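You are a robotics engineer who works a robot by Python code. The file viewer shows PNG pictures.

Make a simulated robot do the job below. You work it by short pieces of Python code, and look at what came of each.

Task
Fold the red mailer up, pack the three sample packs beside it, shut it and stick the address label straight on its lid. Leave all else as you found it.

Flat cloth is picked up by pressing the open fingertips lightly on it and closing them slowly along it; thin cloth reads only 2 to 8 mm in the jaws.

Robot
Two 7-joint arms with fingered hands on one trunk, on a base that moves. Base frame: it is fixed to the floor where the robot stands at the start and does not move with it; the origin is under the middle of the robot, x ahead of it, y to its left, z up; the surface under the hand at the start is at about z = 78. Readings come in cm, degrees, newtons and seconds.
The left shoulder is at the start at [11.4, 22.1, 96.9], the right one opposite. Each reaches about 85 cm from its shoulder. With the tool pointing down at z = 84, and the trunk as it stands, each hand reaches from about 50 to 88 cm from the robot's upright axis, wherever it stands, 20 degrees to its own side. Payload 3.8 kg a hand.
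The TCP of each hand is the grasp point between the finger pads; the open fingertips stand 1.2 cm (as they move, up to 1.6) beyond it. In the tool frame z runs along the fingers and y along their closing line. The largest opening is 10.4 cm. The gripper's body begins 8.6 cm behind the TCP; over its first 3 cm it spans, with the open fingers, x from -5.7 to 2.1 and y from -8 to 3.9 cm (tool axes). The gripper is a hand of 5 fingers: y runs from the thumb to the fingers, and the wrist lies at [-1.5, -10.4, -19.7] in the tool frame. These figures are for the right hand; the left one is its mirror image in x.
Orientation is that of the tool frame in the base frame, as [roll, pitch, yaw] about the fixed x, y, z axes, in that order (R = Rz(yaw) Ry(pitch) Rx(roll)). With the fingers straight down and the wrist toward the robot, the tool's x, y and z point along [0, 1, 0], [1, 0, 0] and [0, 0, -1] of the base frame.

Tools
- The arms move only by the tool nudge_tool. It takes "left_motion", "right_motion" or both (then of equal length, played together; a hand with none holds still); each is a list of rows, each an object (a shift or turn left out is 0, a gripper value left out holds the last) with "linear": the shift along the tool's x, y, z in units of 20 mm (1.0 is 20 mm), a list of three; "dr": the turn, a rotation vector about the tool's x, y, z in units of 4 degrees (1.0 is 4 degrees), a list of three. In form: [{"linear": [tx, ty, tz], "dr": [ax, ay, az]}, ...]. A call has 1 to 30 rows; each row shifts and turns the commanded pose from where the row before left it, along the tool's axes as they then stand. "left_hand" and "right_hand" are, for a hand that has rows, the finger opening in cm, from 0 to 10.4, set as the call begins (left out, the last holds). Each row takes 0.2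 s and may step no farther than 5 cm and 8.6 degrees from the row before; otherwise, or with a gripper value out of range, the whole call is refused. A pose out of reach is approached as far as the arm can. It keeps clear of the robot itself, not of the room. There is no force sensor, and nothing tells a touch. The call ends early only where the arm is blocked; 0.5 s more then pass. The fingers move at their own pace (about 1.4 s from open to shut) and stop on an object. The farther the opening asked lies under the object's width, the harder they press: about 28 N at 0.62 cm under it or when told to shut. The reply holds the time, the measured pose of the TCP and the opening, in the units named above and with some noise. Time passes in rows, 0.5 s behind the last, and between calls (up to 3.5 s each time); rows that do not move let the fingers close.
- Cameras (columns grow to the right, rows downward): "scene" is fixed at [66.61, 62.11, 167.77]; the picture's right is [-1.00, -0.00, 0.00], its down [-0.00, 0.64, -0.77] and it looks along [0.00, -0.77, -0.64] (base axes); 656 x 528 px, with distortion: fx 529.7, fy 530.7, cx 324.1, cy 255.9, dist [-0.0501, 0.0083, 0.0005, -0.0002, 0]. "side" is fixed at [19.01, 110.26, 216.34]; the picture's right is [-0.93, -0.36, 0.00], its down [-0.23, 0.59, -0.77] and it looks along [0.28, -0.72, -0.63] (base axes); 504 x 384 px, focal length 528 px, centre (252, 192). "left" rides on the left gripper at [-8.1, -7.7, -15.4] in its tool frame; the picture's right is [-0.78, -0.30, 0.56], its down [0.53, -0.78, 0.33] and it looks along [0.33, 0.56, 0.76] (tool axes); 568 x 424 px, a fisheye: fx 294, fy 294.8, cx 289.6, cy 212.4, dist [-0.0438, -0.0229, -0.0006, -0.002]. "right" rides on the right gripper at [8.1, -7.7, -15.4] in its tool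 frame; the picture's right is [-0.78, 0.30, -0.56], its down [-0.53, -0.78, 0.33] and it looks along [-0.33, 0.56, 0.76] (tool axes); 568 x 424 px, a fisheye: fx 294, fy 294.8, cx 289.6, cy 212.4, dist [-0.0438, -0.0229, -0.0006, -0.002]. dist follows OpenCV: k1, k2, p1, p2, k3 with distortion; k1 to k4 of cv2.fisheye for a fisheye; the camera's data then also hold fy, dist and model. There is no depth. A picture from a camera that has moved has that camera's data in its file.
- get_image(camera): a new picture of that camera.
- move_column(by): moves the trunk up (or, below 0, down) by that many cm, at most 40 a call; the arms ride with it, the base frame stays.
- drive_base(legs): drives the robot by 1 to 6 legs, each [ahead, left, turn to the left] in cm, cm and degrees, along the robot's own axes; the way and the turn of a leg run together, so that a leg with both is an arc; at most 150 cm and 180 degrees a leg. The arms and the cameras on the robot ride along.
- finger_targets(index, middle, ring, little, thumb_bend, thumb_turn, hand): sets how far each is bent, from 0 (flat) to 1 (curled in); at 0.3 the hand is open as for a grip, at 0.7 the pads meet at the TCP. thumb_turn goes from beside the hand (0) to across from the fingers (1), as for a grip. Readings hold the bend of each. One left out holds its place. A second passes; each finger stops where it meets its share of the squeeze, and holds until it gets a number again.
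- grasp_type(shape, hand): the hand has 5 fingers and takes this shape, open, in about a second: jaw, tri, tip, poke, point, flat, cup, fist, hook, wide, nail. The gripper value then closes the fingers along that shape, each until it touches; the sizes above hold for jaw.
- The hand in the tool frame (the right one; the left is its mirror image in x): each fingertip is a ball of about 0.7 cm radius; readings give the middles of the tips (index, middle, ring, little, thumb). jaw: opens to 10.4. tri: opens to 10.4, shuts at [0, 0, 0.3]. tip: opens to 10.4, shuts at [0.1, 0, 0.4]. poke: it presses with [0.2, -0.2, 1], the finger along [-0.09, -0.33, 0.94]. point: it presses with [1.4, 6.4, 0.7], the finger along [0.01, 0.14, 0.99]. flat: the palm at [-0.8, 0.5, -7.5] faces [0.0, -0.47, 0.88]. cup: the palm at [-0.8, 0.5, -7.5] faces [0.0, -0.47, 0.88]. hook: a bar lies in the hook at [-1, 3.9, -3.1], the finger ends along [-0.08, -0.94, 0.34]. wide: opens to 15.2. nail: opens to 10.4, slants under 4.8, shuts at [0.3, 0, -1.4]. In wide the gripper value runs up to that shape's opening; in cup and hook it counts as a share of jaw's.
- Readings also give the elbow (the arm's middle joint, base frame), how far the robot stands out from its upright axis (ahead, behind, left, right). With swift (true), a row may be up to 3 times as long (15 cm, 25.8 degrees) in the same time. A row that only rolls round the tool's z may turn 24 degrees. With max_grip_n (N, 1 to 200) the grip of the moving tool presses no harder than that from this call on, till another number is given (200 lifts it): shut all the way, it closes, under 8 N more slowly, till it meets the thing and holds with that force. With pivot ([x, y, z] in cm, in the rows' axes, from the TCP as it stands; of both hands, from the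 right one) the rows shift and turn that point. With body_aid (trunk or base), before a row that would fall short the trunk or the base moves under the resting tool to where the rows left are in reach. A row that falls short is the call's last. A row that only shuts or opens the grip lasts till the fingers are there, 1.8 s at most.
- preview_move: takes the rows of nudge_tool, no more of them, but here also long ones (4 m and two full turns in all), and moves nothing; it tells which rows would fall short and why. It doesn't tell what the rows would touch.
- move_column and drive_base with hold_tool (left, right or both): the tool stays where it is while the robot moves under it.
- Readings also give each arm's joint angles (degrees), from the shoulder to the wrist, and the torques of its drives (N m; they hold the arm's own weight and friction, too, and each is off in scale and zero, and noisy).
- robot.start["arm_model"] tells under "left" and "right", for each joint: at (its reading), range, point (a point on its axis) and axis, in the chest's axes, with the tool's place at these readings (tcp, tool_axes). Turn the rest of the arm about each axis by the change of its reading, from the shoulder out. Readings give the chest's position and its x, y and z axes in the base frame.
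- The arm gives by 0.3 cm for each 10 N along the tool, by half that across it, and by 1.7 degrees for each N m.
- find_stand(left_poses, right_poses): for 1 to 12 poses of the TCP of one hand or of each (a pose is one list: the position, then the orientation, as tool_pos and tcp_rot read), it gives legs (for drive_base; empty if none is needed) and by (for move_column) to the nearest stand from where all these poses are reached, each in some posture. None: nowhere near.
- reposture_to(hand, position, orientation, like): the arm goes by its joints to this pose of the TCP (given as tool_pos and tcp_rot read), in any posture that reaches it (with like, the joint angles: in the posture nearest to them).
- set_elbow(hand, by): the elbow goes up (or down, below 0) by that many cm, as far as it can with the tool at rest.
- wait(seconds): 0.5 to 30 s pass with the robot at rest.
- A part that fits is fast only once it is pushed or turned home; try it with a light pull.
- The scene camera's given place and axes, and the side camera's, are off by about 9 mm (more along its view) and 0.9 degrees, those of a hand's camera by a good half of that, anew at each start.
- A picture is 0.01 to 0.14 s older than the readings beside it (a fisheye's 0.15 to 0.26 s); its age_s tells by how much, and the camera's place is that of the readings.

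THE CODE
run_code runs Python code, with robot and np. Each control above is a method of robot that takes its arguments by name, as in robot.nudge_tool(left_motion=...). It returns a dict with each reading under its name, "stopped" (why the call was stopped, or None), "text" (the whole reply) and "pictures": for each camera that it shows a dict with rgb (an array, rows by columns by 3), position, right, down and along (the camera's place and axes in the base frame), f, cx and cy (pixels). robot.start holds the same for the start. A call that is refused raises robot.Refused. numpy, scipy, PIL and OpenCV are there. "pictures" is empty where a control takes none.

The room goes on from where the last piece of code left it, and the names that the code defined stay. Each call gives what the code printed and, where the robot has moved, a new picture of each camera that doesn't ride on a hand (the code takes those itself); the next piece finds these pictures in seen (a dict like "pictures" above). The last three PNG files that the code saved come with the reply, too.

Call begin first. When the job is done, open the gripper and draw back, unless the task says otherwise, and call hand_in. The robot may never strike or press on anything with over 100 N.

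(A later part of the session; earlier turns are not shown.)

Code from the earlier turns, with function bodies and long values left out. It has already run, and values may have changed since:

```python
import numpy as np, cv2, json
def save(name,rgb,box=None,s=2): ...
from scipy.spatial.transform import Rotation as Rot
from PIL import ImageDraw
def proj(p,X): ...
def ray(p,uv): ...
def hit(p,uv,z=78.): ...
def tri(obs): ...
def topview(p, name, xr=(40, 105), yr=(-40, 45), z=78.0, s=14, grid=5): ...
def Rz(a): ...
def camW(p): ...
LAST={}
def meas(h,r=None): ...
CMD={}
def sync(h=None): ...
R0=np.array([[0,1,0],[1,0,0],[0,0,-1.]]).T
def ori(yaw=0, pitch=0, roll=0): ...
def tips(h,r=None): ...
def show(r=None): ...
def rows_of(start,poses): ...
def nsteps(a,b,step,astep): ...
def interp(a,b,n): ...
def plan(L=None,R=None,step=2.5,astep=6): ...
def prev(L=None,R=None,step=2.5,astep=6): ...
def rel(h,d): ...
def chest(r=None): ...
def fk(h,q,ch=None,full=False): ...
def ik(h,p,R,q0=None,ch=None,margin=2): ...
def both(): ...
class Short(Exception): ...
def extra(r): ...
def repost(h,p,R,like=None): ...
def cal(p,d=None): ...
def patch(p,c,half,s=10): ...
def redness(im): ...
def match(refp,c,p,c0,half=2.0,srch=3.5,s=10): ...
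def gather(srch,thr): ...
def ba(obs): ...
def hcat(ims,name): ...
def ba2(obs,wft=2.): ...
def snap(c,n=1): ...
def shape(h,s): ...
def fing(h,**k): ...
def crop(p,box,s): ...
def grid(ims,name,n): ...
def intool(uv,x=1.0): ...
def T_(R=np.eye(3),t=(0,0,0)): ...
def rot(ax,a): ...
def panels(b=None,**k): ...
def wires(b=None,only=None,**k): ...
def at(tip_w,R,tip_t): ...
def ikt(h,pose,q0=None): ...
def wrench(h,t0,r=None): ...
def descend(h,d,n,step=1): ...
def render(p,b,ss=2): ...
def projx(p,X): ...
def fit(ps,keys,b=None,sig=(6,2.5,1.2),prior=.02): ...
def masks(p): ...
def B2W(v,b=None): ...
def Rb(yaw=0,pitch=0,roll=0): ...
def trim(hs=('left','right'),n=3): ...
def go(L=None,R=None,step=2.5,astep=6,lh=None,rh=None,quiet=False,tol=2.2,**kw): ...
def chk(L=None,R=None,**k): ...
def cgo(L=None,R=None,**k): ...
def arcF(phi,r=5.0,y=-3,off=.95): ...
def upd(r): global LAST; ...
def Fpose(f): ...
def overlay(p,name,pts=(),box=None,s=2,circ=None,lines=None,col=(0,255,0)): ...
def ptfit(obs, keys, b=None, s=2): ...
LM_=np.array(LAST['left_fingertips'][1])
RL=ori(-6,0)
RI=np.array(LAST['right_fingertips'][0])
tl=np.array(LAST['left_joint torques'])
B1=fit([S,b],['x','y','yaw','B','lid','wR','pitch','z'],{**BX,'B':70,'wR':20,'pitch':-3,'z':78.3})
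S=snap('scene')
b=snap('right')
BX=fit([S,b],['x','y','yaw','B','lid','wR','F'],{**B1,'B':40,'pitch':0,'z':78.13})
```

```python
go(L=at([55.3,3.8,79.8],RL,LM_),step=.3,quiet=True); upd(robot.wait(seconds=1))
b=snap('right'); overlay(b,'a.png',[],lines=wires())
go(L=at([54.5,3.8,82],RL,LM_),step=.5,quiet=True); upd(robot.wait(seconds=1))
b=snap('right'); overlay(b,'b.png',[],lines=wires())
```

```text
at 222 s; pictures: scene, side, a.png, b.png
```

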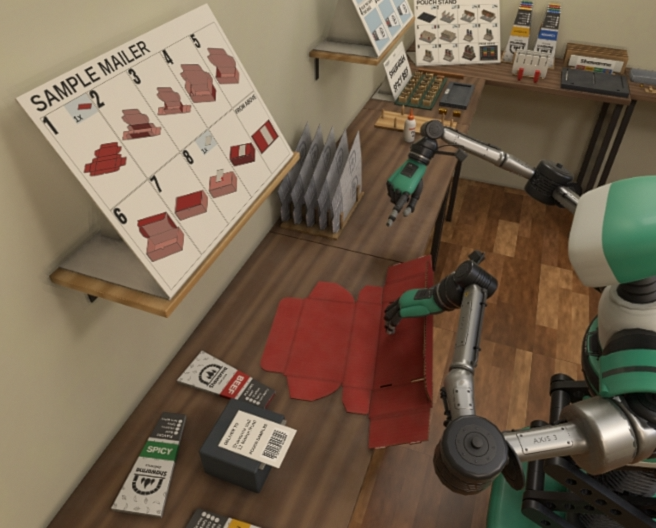

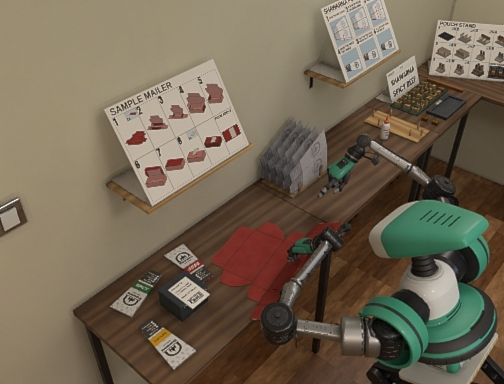

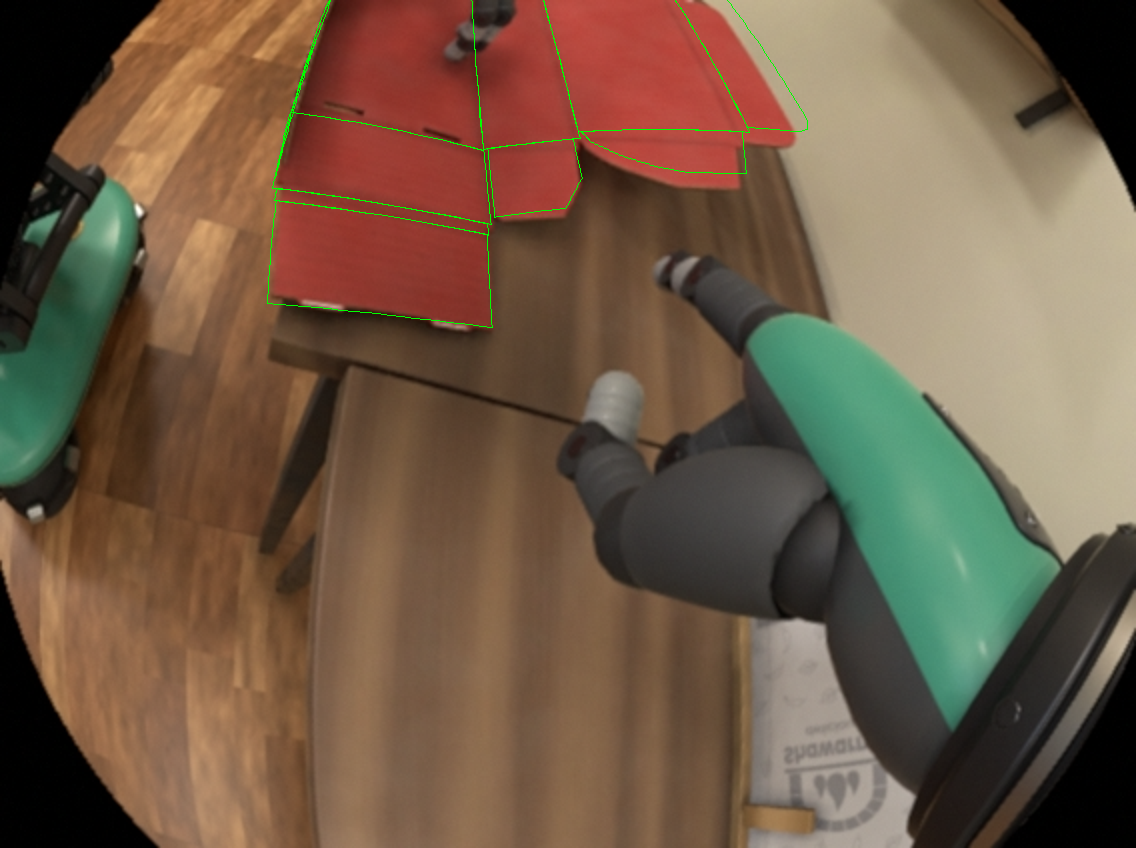

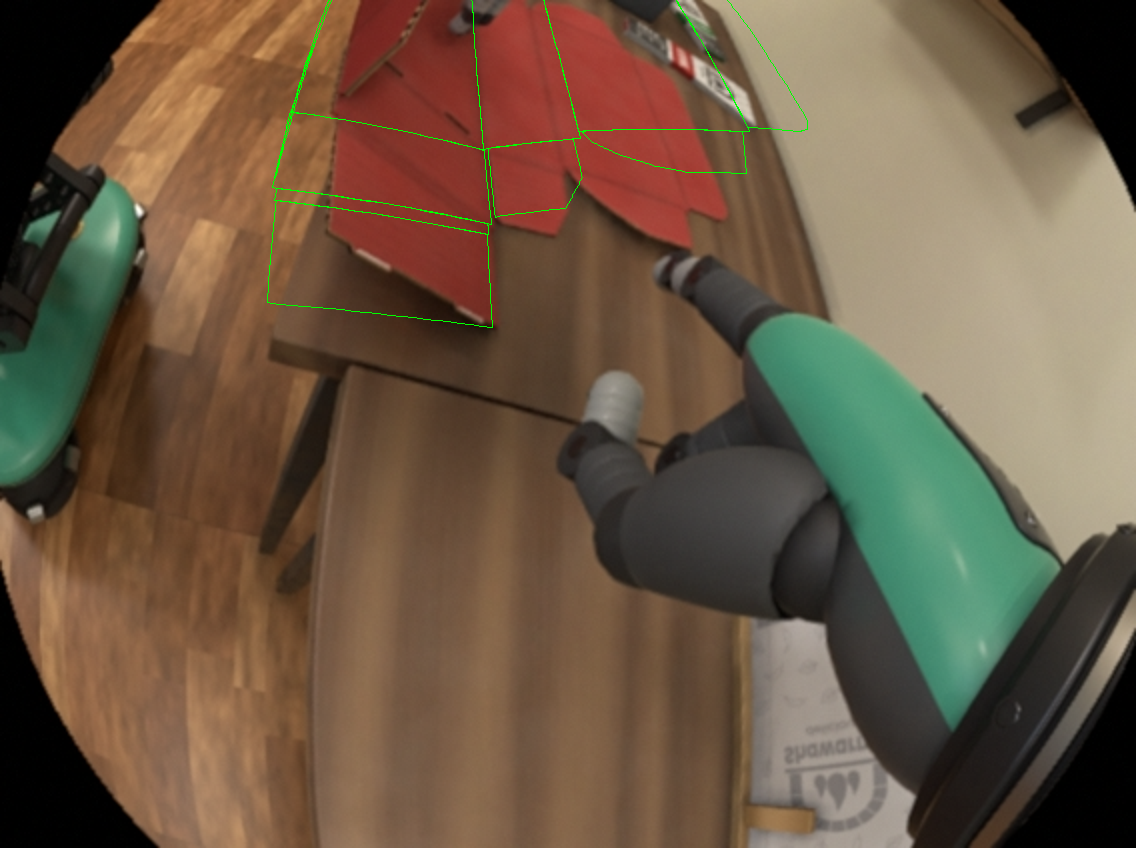

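```python
cgo(L=[at([57,4.5,85],RL,LM_),at([59,6,92],RL,LM_),at([58,10,101],RL,LM_)],step=1.2)
shape('left','jaw')
def rocked(b,t):
    # floor turned up by t degrees about the back crease
    c=B2W([6.5,0,78.13],b); d=rot('z',b['yaw'])@rot('y',t)@np.array([-6.5,0,0])
    return {**b,'x':c[0]+d[0],'y':c[1]+d[1],'z':c[2]+d[2],'pitch':t}
a=snap('left');S=snap('scene'); b=snap('right')
B1=fit([S,b,a],['x','y','z','yaw','pitch','B','F'],{**rocked(BX,31),'B':31,'lid':0})
overlay(b,'b.png',[],lines=wires(B1)); overlay(a,'a.png',[],lines=wires(B1)); print(panels(B1)['F'])
```

```text
left [ 53.88   9.31 101.36]  err [-0.1  -0.01 -0.08] ang 0.2 gap 14.98 q [126.6, 38.4, -64.0, 104.9, 77.6, -102.3, 56.4]
right [ 61.71 -31.7   87.31]  err [ 0.04 -0.25 -0.13] ang 0.3 gap 5.07 q [109.2, 58.0, -67.1, 71.3, 112.5, -87.5, -53.6]
{'x': 51.96, 'y': 5.34, 'z': 81.49, 'yaw': 11.7, 'pitch': 30.23, 'B': 29.31, 'F': 88.47} cost 3340
[[43.93 16.44 84.76]
 [46.84 17.05 90.2 ]
 [51.91 -7.44 90.2 ]
 [49.   -8.04 84.76]
 [43.93 16.44 84.76]]
at 227 s; pictures: scene, side, b.png, a.png
```

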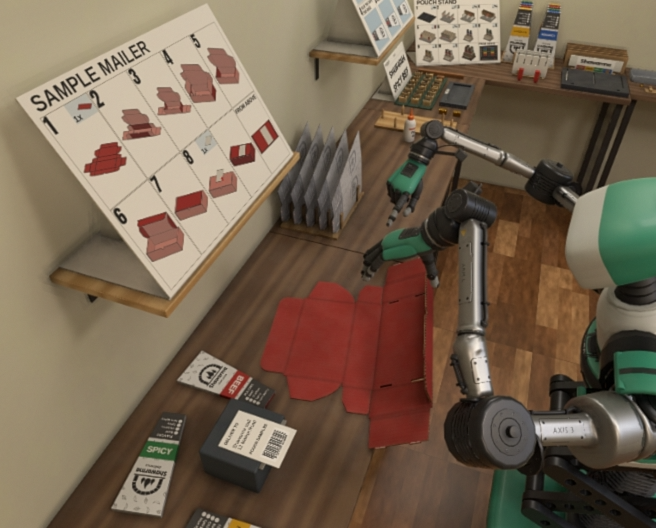

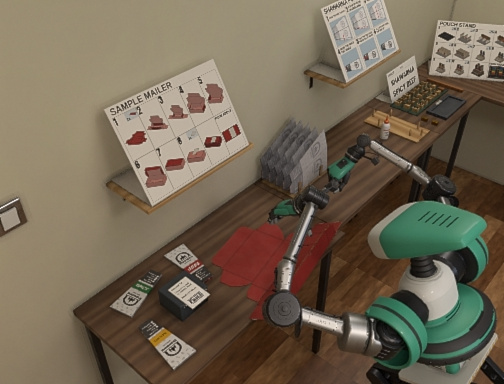

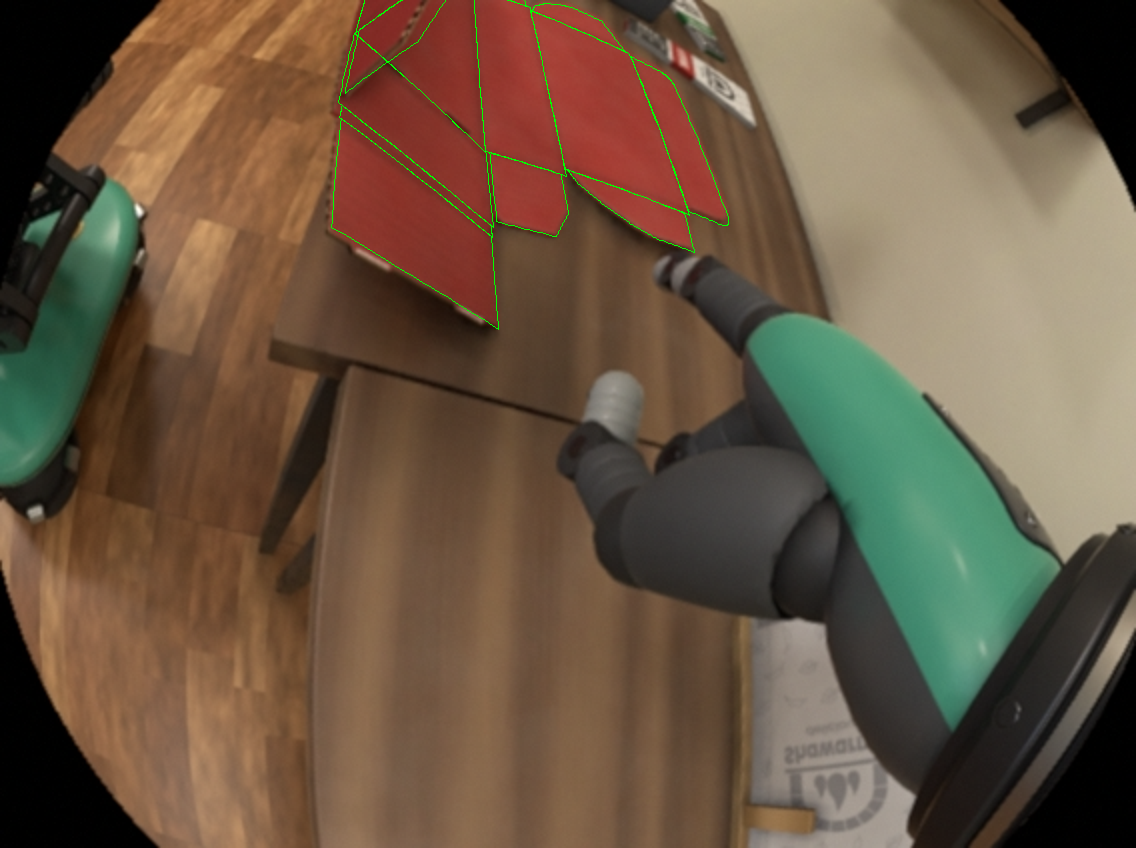

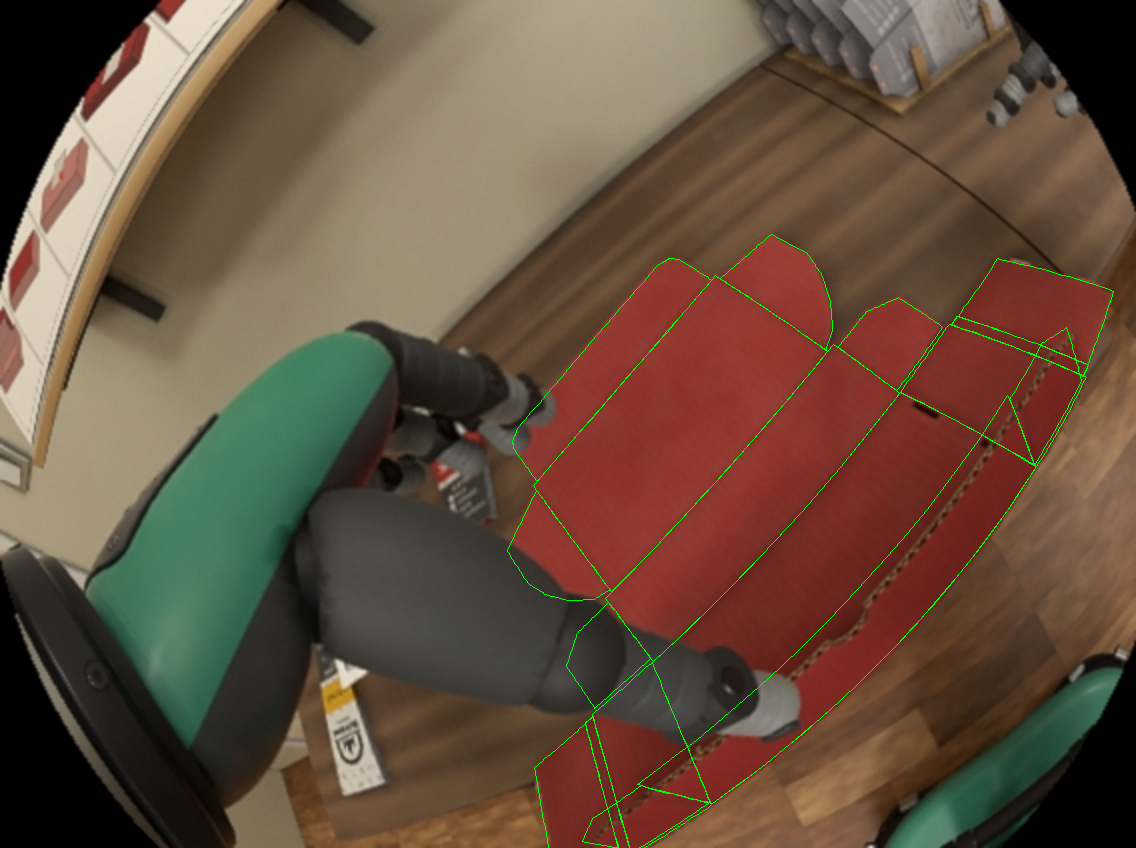

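```python
B1=ptfit([(a,(1020,405),'F',1),(a,(930,525),'F',1),(a,(715,742),'F',1),(b,(410,30),'eFR',3)],['F'],B1)
MF=panels(B1)['MF']; g=(MF@[3.6,-3.5,0,1])[:3]; u=MF[:3,0]; print(g,u,MF[:3,1])
zt=-u; yt=MF[:3,2]; Rg=np.stack([np.cross(yt,zt),yt,zt],1); print(Rg, Rot.from_matrix(Rg@R0.T).as_euler('yxz',degrees=True))
c,C=chest()
for dz in (0,8,15):
  for dx in (0,-6):
    q,e=ik('left',g,Rg,ch=(c+[dx,0,dz],C)); print(dz,dx,np.round(e,2),np.round(q))
```

```text
{'F': 78.85} [-1.4 -3.7 -2.5 -8.6]
[46.9   7.87 88.16] [0.32 0.07 0.95] [ 0.2  -0.98  0.  ]
[[-0.2   0.93 -0.32]
 [ 0.98  0.19 -0.07]
 [-0.   -0.33 -0.95]] [19.08  0.   11.7 ]
0 0 0.0 [ 116.   40.  -71.  116.   84. -107.   85.]
0 -6 0.0 [ 116.   35.  -72.  103.   80. -105.   76.]
8 0 0.0 [ 108.   42.  -76.  121.   75. -101.   87.]
8 -6 0.0 [108.  38. -77. 108.  73. -98.  78.]
15 0 0.0 [101.  43. -81. 122.  66. -95.  88.]
15 -6 0.0 [102.  39. -81. 109.  65. -92.  80.]
at 227 s; pictures: none, as the robot has not moved
```

```python
cgo(L=(g+u*8,Rg),lh=4.5,quiet=True); upd(robot.wait(seconds=.7)); print(LAST['left_fingertips'])
cgo(L=(g,Rg),step=1.2)
a=snap('left'); overlay(a,'a.png',[],lines=wires(B1))
go(L=CMD['left'],lh=0,max_grip_n=15); upd(robot.wait(seconds=.5)); print(LAST['left_fingertips'],LAST['left_finger_gap'])
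a=snap('left'); overlay(a,'b.png',[],lines=wires(B1))
```

```text
[[-0.56, 2.91, 0.44], [1.03, 2.84, 0.39], [2.65, 3.02, 0.11], [4.34, 3.15, -1.14], [-0.02, -2.97, 0.33]]
left [46.93  7.8  88.28]  err [ 0.03 -0.07  0.12] ang 0.2 gap 4.46 q [127.4, 41.5, -84.0, 116.1, 90.1, -98.6, 85.6]
right [ 61.71 -31.7   87.31]  err [ 0.04 -0.25 -0.13] ang 0.3 gap 5.07 q [107.8, 57.7, -66.8, 70.9, 112.2, -87.0, -54.1]
left [46.93  7.79 88.28]  err [ 0.03 -0.08  0.12] ang 0.2 gap 0.06 q [127.4, 41.5, -84.0, 116.1, 90.1, -98.5, 85.5]
right [ 61.72 -31.69  87.3 ]  err [ 0.05 -0.25 -0.14] ang 0.3 gap 5.07 q [107.8, 57.7, -66.8, 70.9, 112.2, -87.0, -54.1]
[[-0.56, 0.26, 0.44], [1.16, 0.39, 0.27], [2.79, 0.22, 0.01], [4.21, 0.21, -1.21], [-0.04, -0.92, 0.28]] 0.0
at 235 s; pictures: scene, side, a.png, b.png
```

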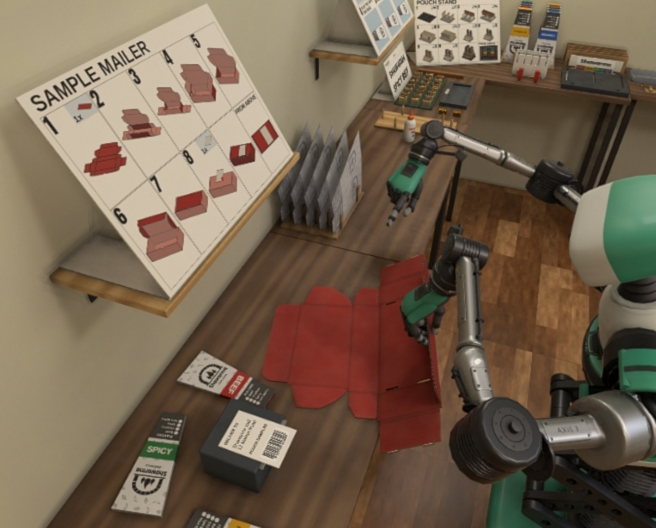

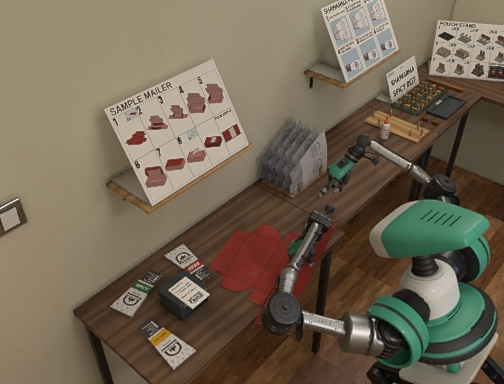

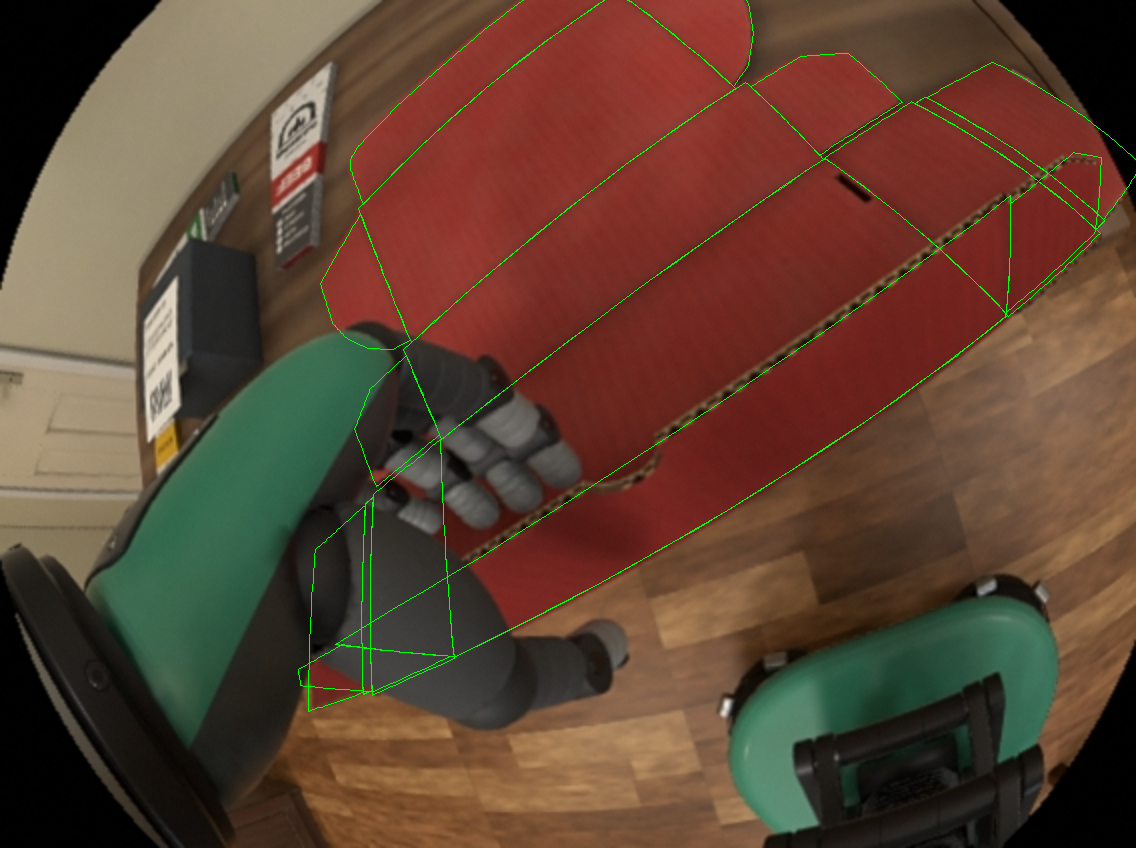

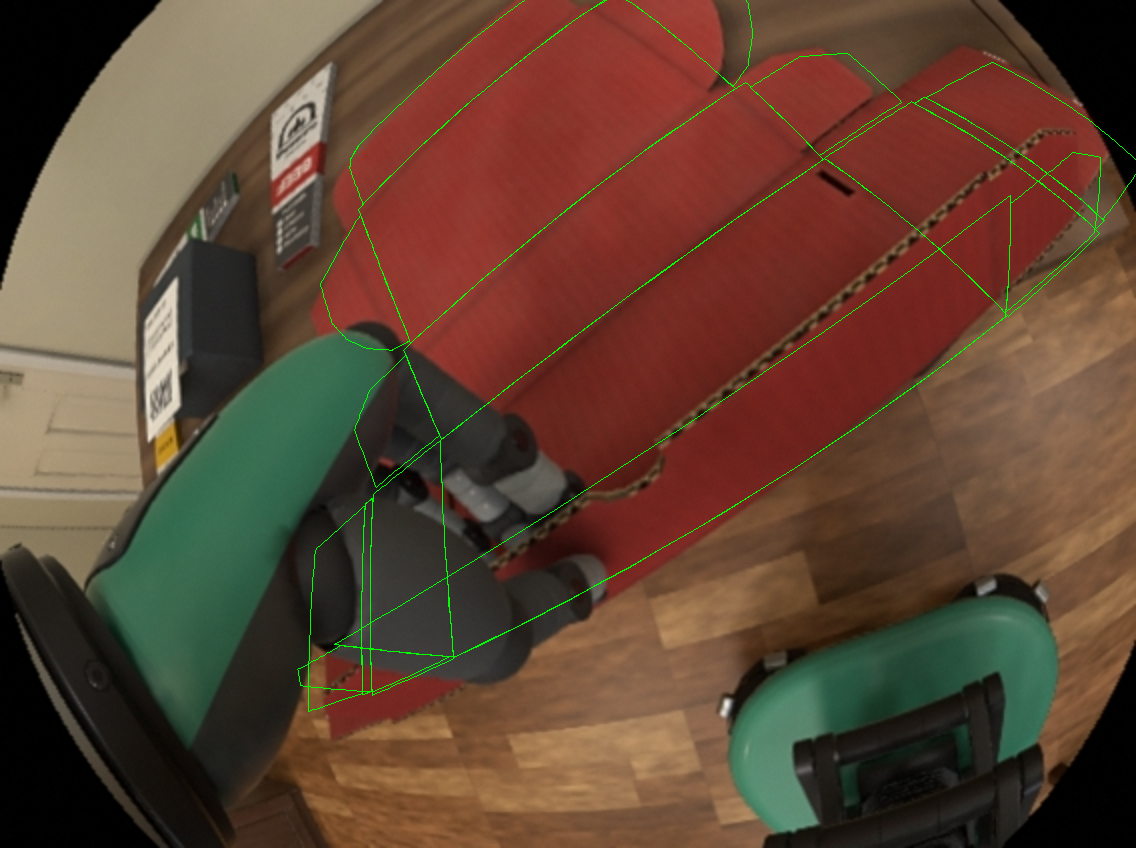

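```python
S=snap('scene'); b=snap('right')
B1=fit([S,b,a],['x','y','z','yaw','pitch','B'],{**B1,'yaw':15})
def carry(h,pose,c,dyaw,c2):
    Q=rot('z',dyaw); return (np.asarray(c2)+Q@(pose[0]-c),Q@pose[1])
c0=(panels(B1)['Mfloor']@[6.5,0,0,1])[:3]; print(c0)
p0=CMD['left']; dy=-2-B1['yaw']
cgo(L=[carry('left',p0,c0,dy*.6,c0+[1,-3,0]),carry('left',p0,c0,dy,[61,3,c0[2]]),carry('left',p0,c0,dy,[66.5,3,c0[2]])],step=.8,astep=1.5)
a=snap('left');S=snap('scene'); b=snap('right')
B1=fit([S,b,a],['x','y','z','yaw','pitch','B'],{**B1,'yaw':-2,'x':60.9,'y':3.2})
overlay(b,'b.png',[],lines=wires(B1)); overlay(a,'a.png',[],lines=wires(B1))
```

```text
{'x': 51.67, 'y': 5.55, 'z': 81.36, 'yaw': 15.99, 'pitch': 29.73, 'B': 28.98} cost 4554
[57.1   7.1  78.14]
left [57.09  6.78 88.36]  err [ 0.05 -0.09  0.2 ] ang 0.2 gap 0.0 q [126.4, 32.5, -86.0, 91.9, 88.4, -90.7, 53.3]
right [ 61.71 -31.71  87.31]  err [ 0.04 -0.26 -0.13] ang 0.3 gap 5.07 q [108.8, 57.9, -66.5, 71.3, 112.2, -87.7, -53.5]
{'x': 61.0, 'y': 3.69, 'z': 81.3, 'yaw': 3.15, 'pitch': 30.21, 'B': 29.54} cost 4543
at 239 s; pictures: scene, side, b.png, a.png
```

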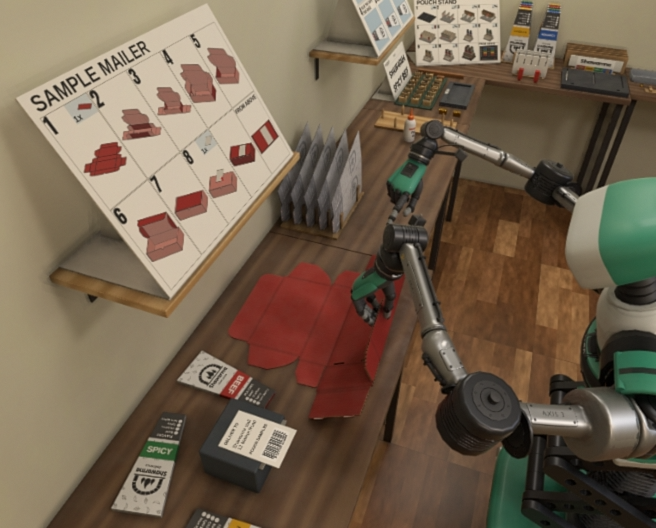

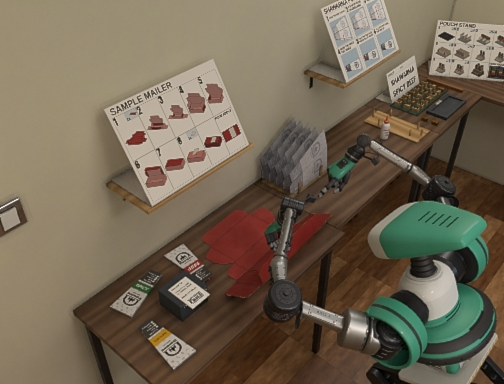

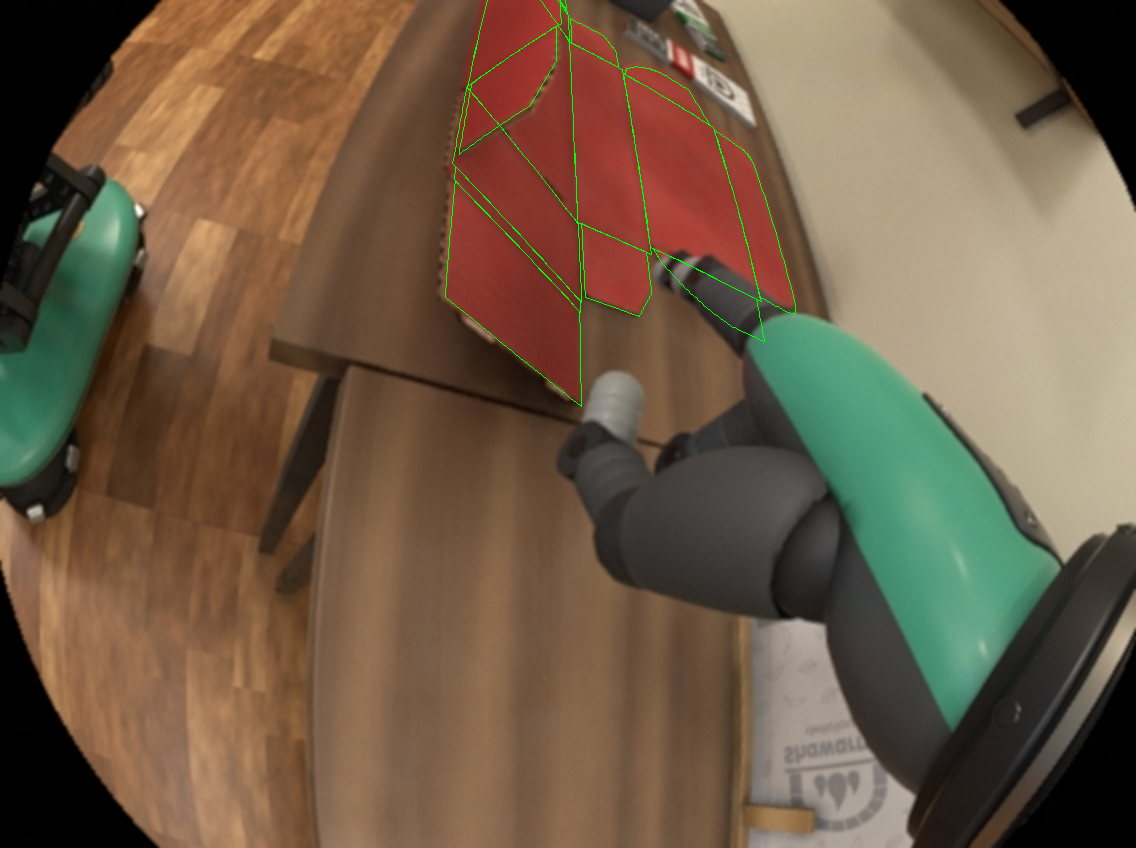

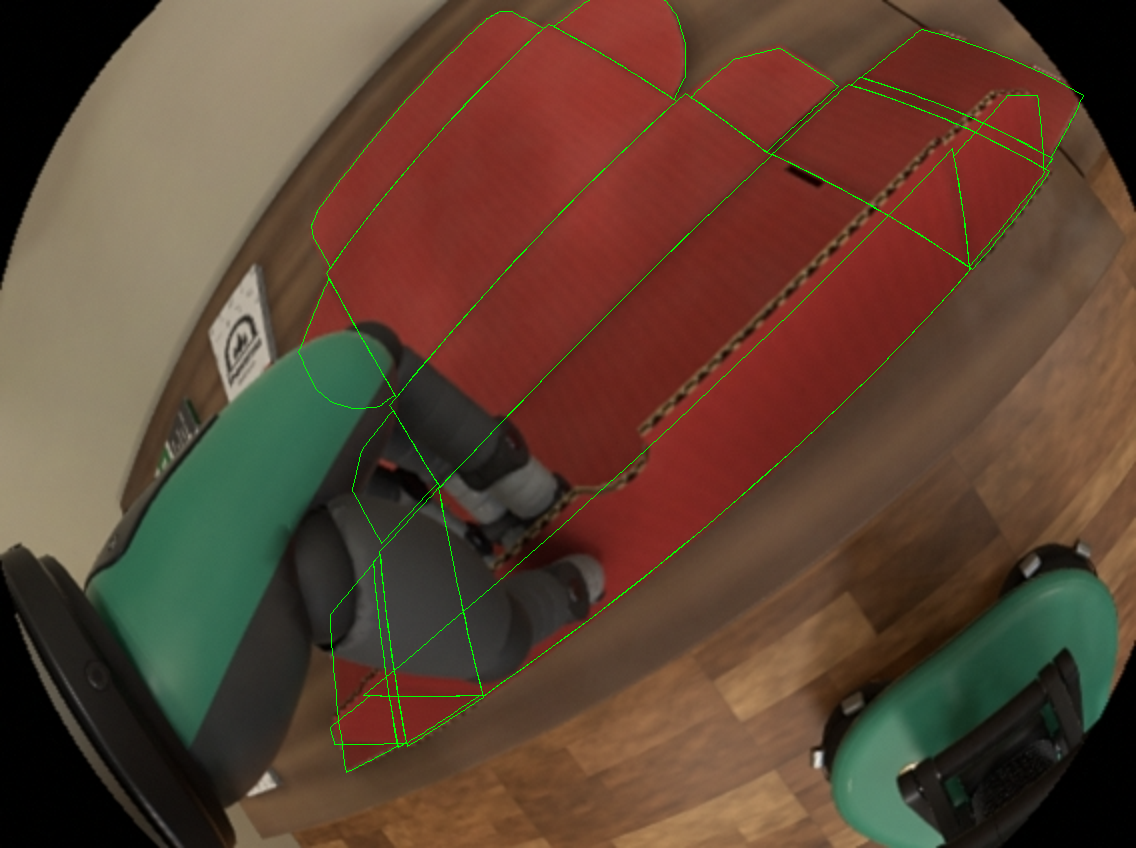

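```python
c0=(panels(B1)['Mfloor']@[6.5,0,0,1])[:3]; print(c0)
p0=CMD['left']
cgo(L=[carry('left',p0,c0,-15,[66.6,3,c0[2]])],step=.8,astep=1.2,quiet=True)
a=snap('left');S=snap('scene'); b=snap('right')
B1=fit([S,b,a],['x','y','z','yaw','pitch','B'],{**B1,'yaw':-11,'x':61,'y':4})
c0=(panels(B1)['Mfloor']@[6.5,0,0,1])[:3]; ax=rot('z',B1['yaw'])@[0,1,0]
def about(pose,c,ax,ang):
    Q=Rot.from_rotvec(np.radians(ang)*np.asarray(ax)).as_matrix(); return (c+Q@(pose[0]-c),Q@pose[1])
p0=CMD['left']
cgo(L=[about(p0,c0,ax,-t) for t in np.linspace(3,B1['pitch']-1,10)],step=1,astep=3)
a=snap('left');S=snap('scene'); b=snap('right')
B2=fit([S,b,a],['x','y','z','yaw','pitch','B'],{**B1,'pitch':1,'z':78.2,'x':B1['x']-.8})
overlay(b,'b.png',[],lines=wires(B2)); overlay(a,'a.png',[],lines=wires(B2))
```

```text
[66.61  4.   78.03]
{'x': 61.46, 'y': 4.32, 'z': 81.34, 'yaw': -9.61, 'pitch': 29.33, 'B': 29.21} cost 4959
left [54.72  8.75 82.42]  err [ 0.16 -0.11  0.03] ang 0.1 gap 0.0 q [118.6, 53.2, -90.3, 127.1, 55.1, -69.9, 58.9]
right [ 61.71 -31.68  87.3 ]  err [ 0.04 -0.24 -0.14] ang 0.3 gap 5.07 q [108.3, 57.8, -66.6, 71.1, 112.2, -87.4, -53.7]
{'x': 60.59, 'y': 4.34, 'z': 78.23, 'yaw': -10.74, 'pitch': 1.51, 'B': 28.21} cost 5069
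at 245 s; pictures: scene, side, b.png, a.png
```

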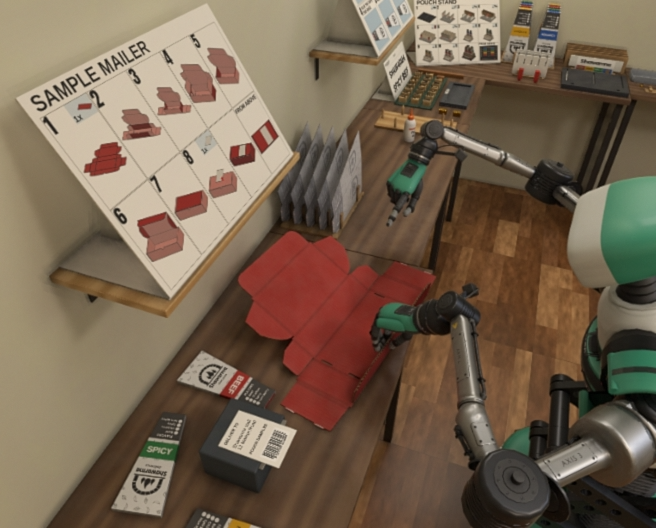

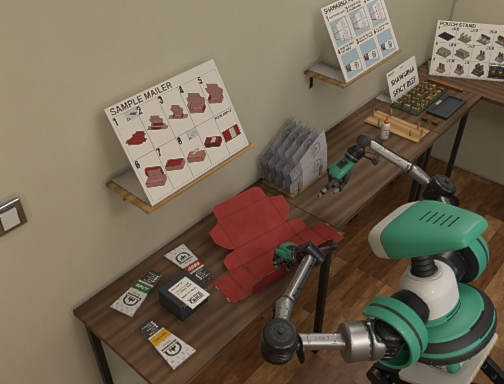

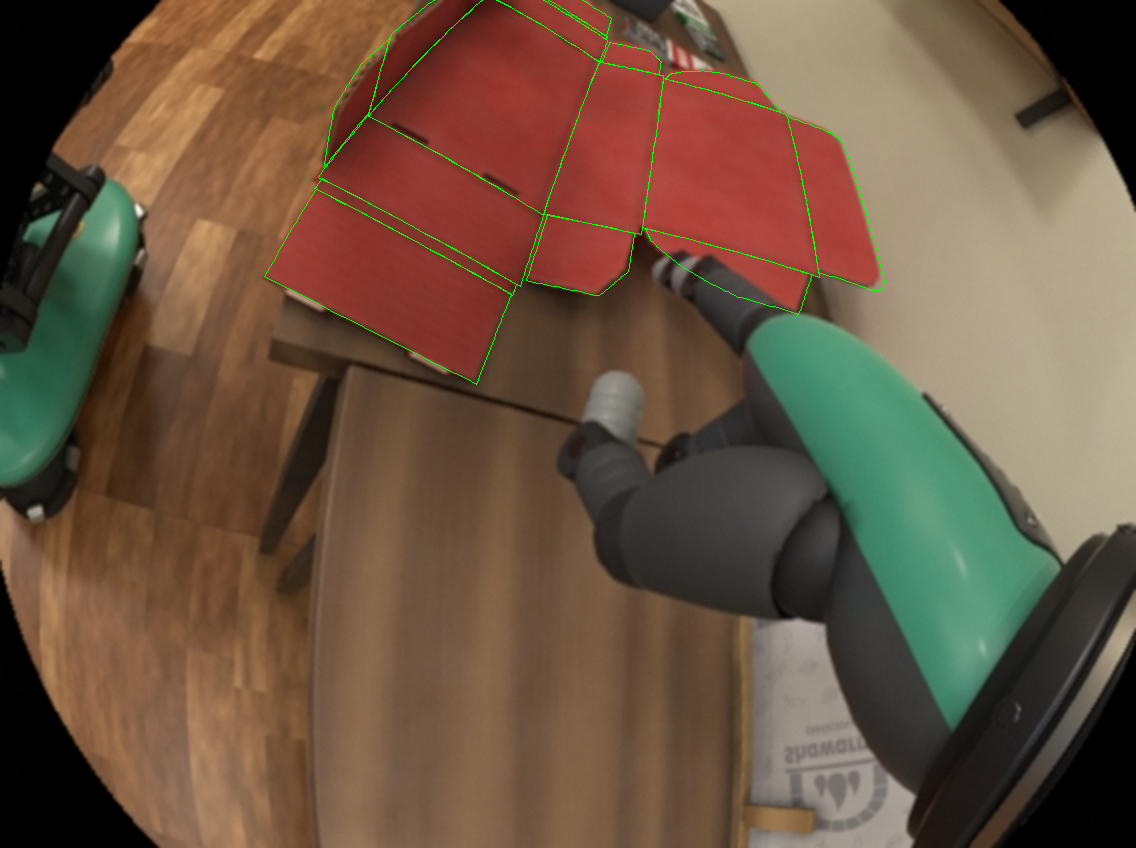

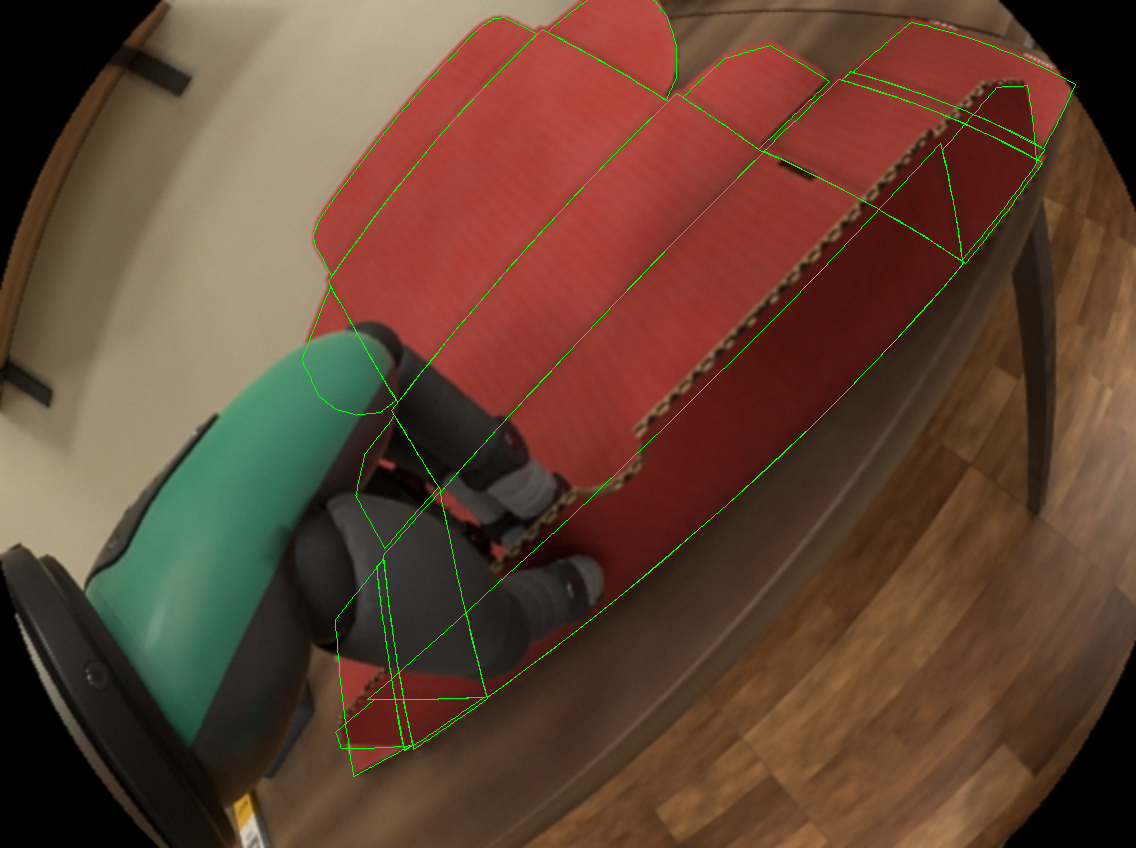

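```python
BX={**B2,'pitch':0,'z':78.13,'F':83,'B':28.5}
def chain(base,tip,Ls,bulge,k=.75):
    d=tip-base; D=np.linalg.norm(d); e=d/D; n=bulge-e*(bulge@e); n/=np.linalg.norm(n)
    best=None
    ts=np.radians(np.linspace(0,120,61))
    ang=np.stack([0*ts,ts,ts*(1+k)],1); X=(np.cos(ang)*Ls).sum(1); Y=-(np.sin(ang)*Ls).sum(1)
    i=np.argmin(np.abs(np.hypot(X,Y)-D)); a0=-np.arctan2(Y[i],X[i]); sc=D/np.hypot(X[i],Y[i])
    pts=[base]
    for L,an in zip(Ls,ang[i]): pts.append(pts[-1]+sc*L*(np.cos(a0-an)*e+np.sin(a0-an)*n))
    return pts
def hand_caps(h,ft=None):
    ft=np.array(ft if ft is not None else LAST[h+'_fingertips'],float).copy(); m=np.array([1,1,1.]) if h=='right' else np.array([-1,1,1.])
    ft=ft*m; C=[]; ax=np.array([0,.85,.52])
    for i,(x,o,nm) in enumerate([(1.0,-.7,'idx'),(-1.1,0,'mid'),(-3.1,-.6,'ring'),(-4.8,-2.2,'lit')]):
        M=np.array([x,2.4,-7.9])+o*ax; d=ft[i]-M; bul=np.array([0,d[2],-d[1]])
        p=chain(M,ft[i],np.array([4.9,2.9,2.2]),bul)
        C+=[(p[0],p[1],.95,nm+'1'),(p[1],p[2],.85,nm+'2'),(p[2],p[3],.75,nm+'3'),(np.array([x*.75-.4,-3.6,-12.]),M-.8*ax,1.65,'palm')]
    Tb=np.array([.6,-2.6,-9.4]); p=chain(Tb,ft[4],np.array([4.4,3.7,2.3]),np.array([.5,-1,.35]),1.)
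    C+=[(p[0],p[1],1.5,'th1'),(p[1],p[2],1.,'th2'),(p[2],p[3],.8,'th3')]
    C+=[(np.array([-1.5,-6.8,-15.]),np.array([-1.5,-8.5,-17.2]),3.3,'wrist'),(np.array([-1.5,-10.4,-19.7]),np.array([-1.5,-10.5,-19.8]),4.6,'wristj'),
        (np.array([-1.5,-9,-17.5]),np.array([8.1,-8.2,-16.]),.7,'cam'),(np.array([8.3,-8.2,-16.]),np.array([8.4,-8.3,-16.1]),2,'cam')]
    return [(a*m,b*m,r,n) for a,b,r,n in C]
def spheres(h,pose=None,ft=None):
    p,R=pose or meas(h); P_=[];Rr_=[];N=[]
    for a,b,r,n in hand_caps(h,ft):
        k=max(2,int(np.linalg.norm(b-a)/.5)+1)
        for t in np.linspace(0,1,k): P_.append(a+(b-a)*t); Rr_.append(r); N.append(n)
    return p+np.array(P_)@R.T,np.array(Rr_),N
def pdist(X,Pn,n):
    M=Pn['M'+n]; Lc=(X-M[:3,3])@M[:3,:3]; poly=((Pn[n]-M[:3,3])@M[:3,:3])[:,:2]
    A=poly[:-1]; Bv=poly[1:]-A; W_=Lc[:,None,:2]-A; t=np.clip((W_*Bv).sum(-1)/(Bv*Bv).sum(-1),0,1)
    de=np.linalg.norm(W_-t[...,None]*Bv,axis=-1).min(1); cr=Bv[:,0]*W_[...,1]-Bv[:,1]*W_[...,0]
    ins=(cr>=0).all(1)|(cr<=0).all(1)
    return np.hypot(np.where(ins,0,de),Lc[:,2])-.14
OBST={'rack':((79,-52,78),(97,-26,101)),'labelbox':((66,34,78),(82,49,86)),'table':((51.1,-60,74),(97,70,78)),'shelf':((74,2,110),(97,46,145)),'wall':((97,-60,0),(110,70,200))}
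def clear(h,pose=None,b=None,ft=None,thr=1.,other=None,ret=False):
    X,r,N=spheres(h,pose,ft); Pn=panels(b); out={}
    for n in Pn:
        if n[0]=='M': continue
        d=pdist(X,Pn,n)-r; i=d.argmin()
        if d[i]<thr: out[n]=(round(float(d[i]),1),N[i])
    for n,(lo,hi) in OBST.items():
        d=np.linalg.norm(np.maximum(0,np.maximum(np.array(lo)-X,X-np.array(hi))),axis=1)-r; i=d.argmin()
        if d[i]<(thr if n=='table' else 2.5): out[n]=(round(float(d[i]),1),N[i])
    o='left' if h=='right' else 'right'
    Y,r2,N2=spheres(o,*(other or (None,None))); d=np.linalg.norm(X[:,None]-Y,axis=-1)-r[:,None]-r2; i,j=np.unravel_index(d.argmin(),d.shape)
    if d[i,j]<3: out['other']=(round(float(d[i,j]),1),N[i],N2[j])
    return out
def ov_hand(p,name,box=None,s=2,hs=('left','right'),lines=None):
    im=overlay(p,None,[],box,s,lines=lines); D_=ImageDraw.Draw(im); box=box or (0,0)
    for h in hs:
        X,r,N=spheres(h)
        for x,rr in list(zip(X,r))[::2]:
            u,v=(proj(p,x)+.5-box[:2])*s; q=rr*p['f']/np.linalg.norm(x-p['position'])*s
            if q<200: D_.ellipse([u-q,v-q,u+q,v+q],outline=(0,255,255))
    im.save(name)
ov_hand(S,'a.png',(330,110,530,380),4); ov_hand(snap('side'),'b.png',(230,130,400,300),5)
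print(clear('left'),clear('right'))
```

```text
{'F': (-0.6, 'th3')} {}
at 245 s; pictures: a.png, b.png
```

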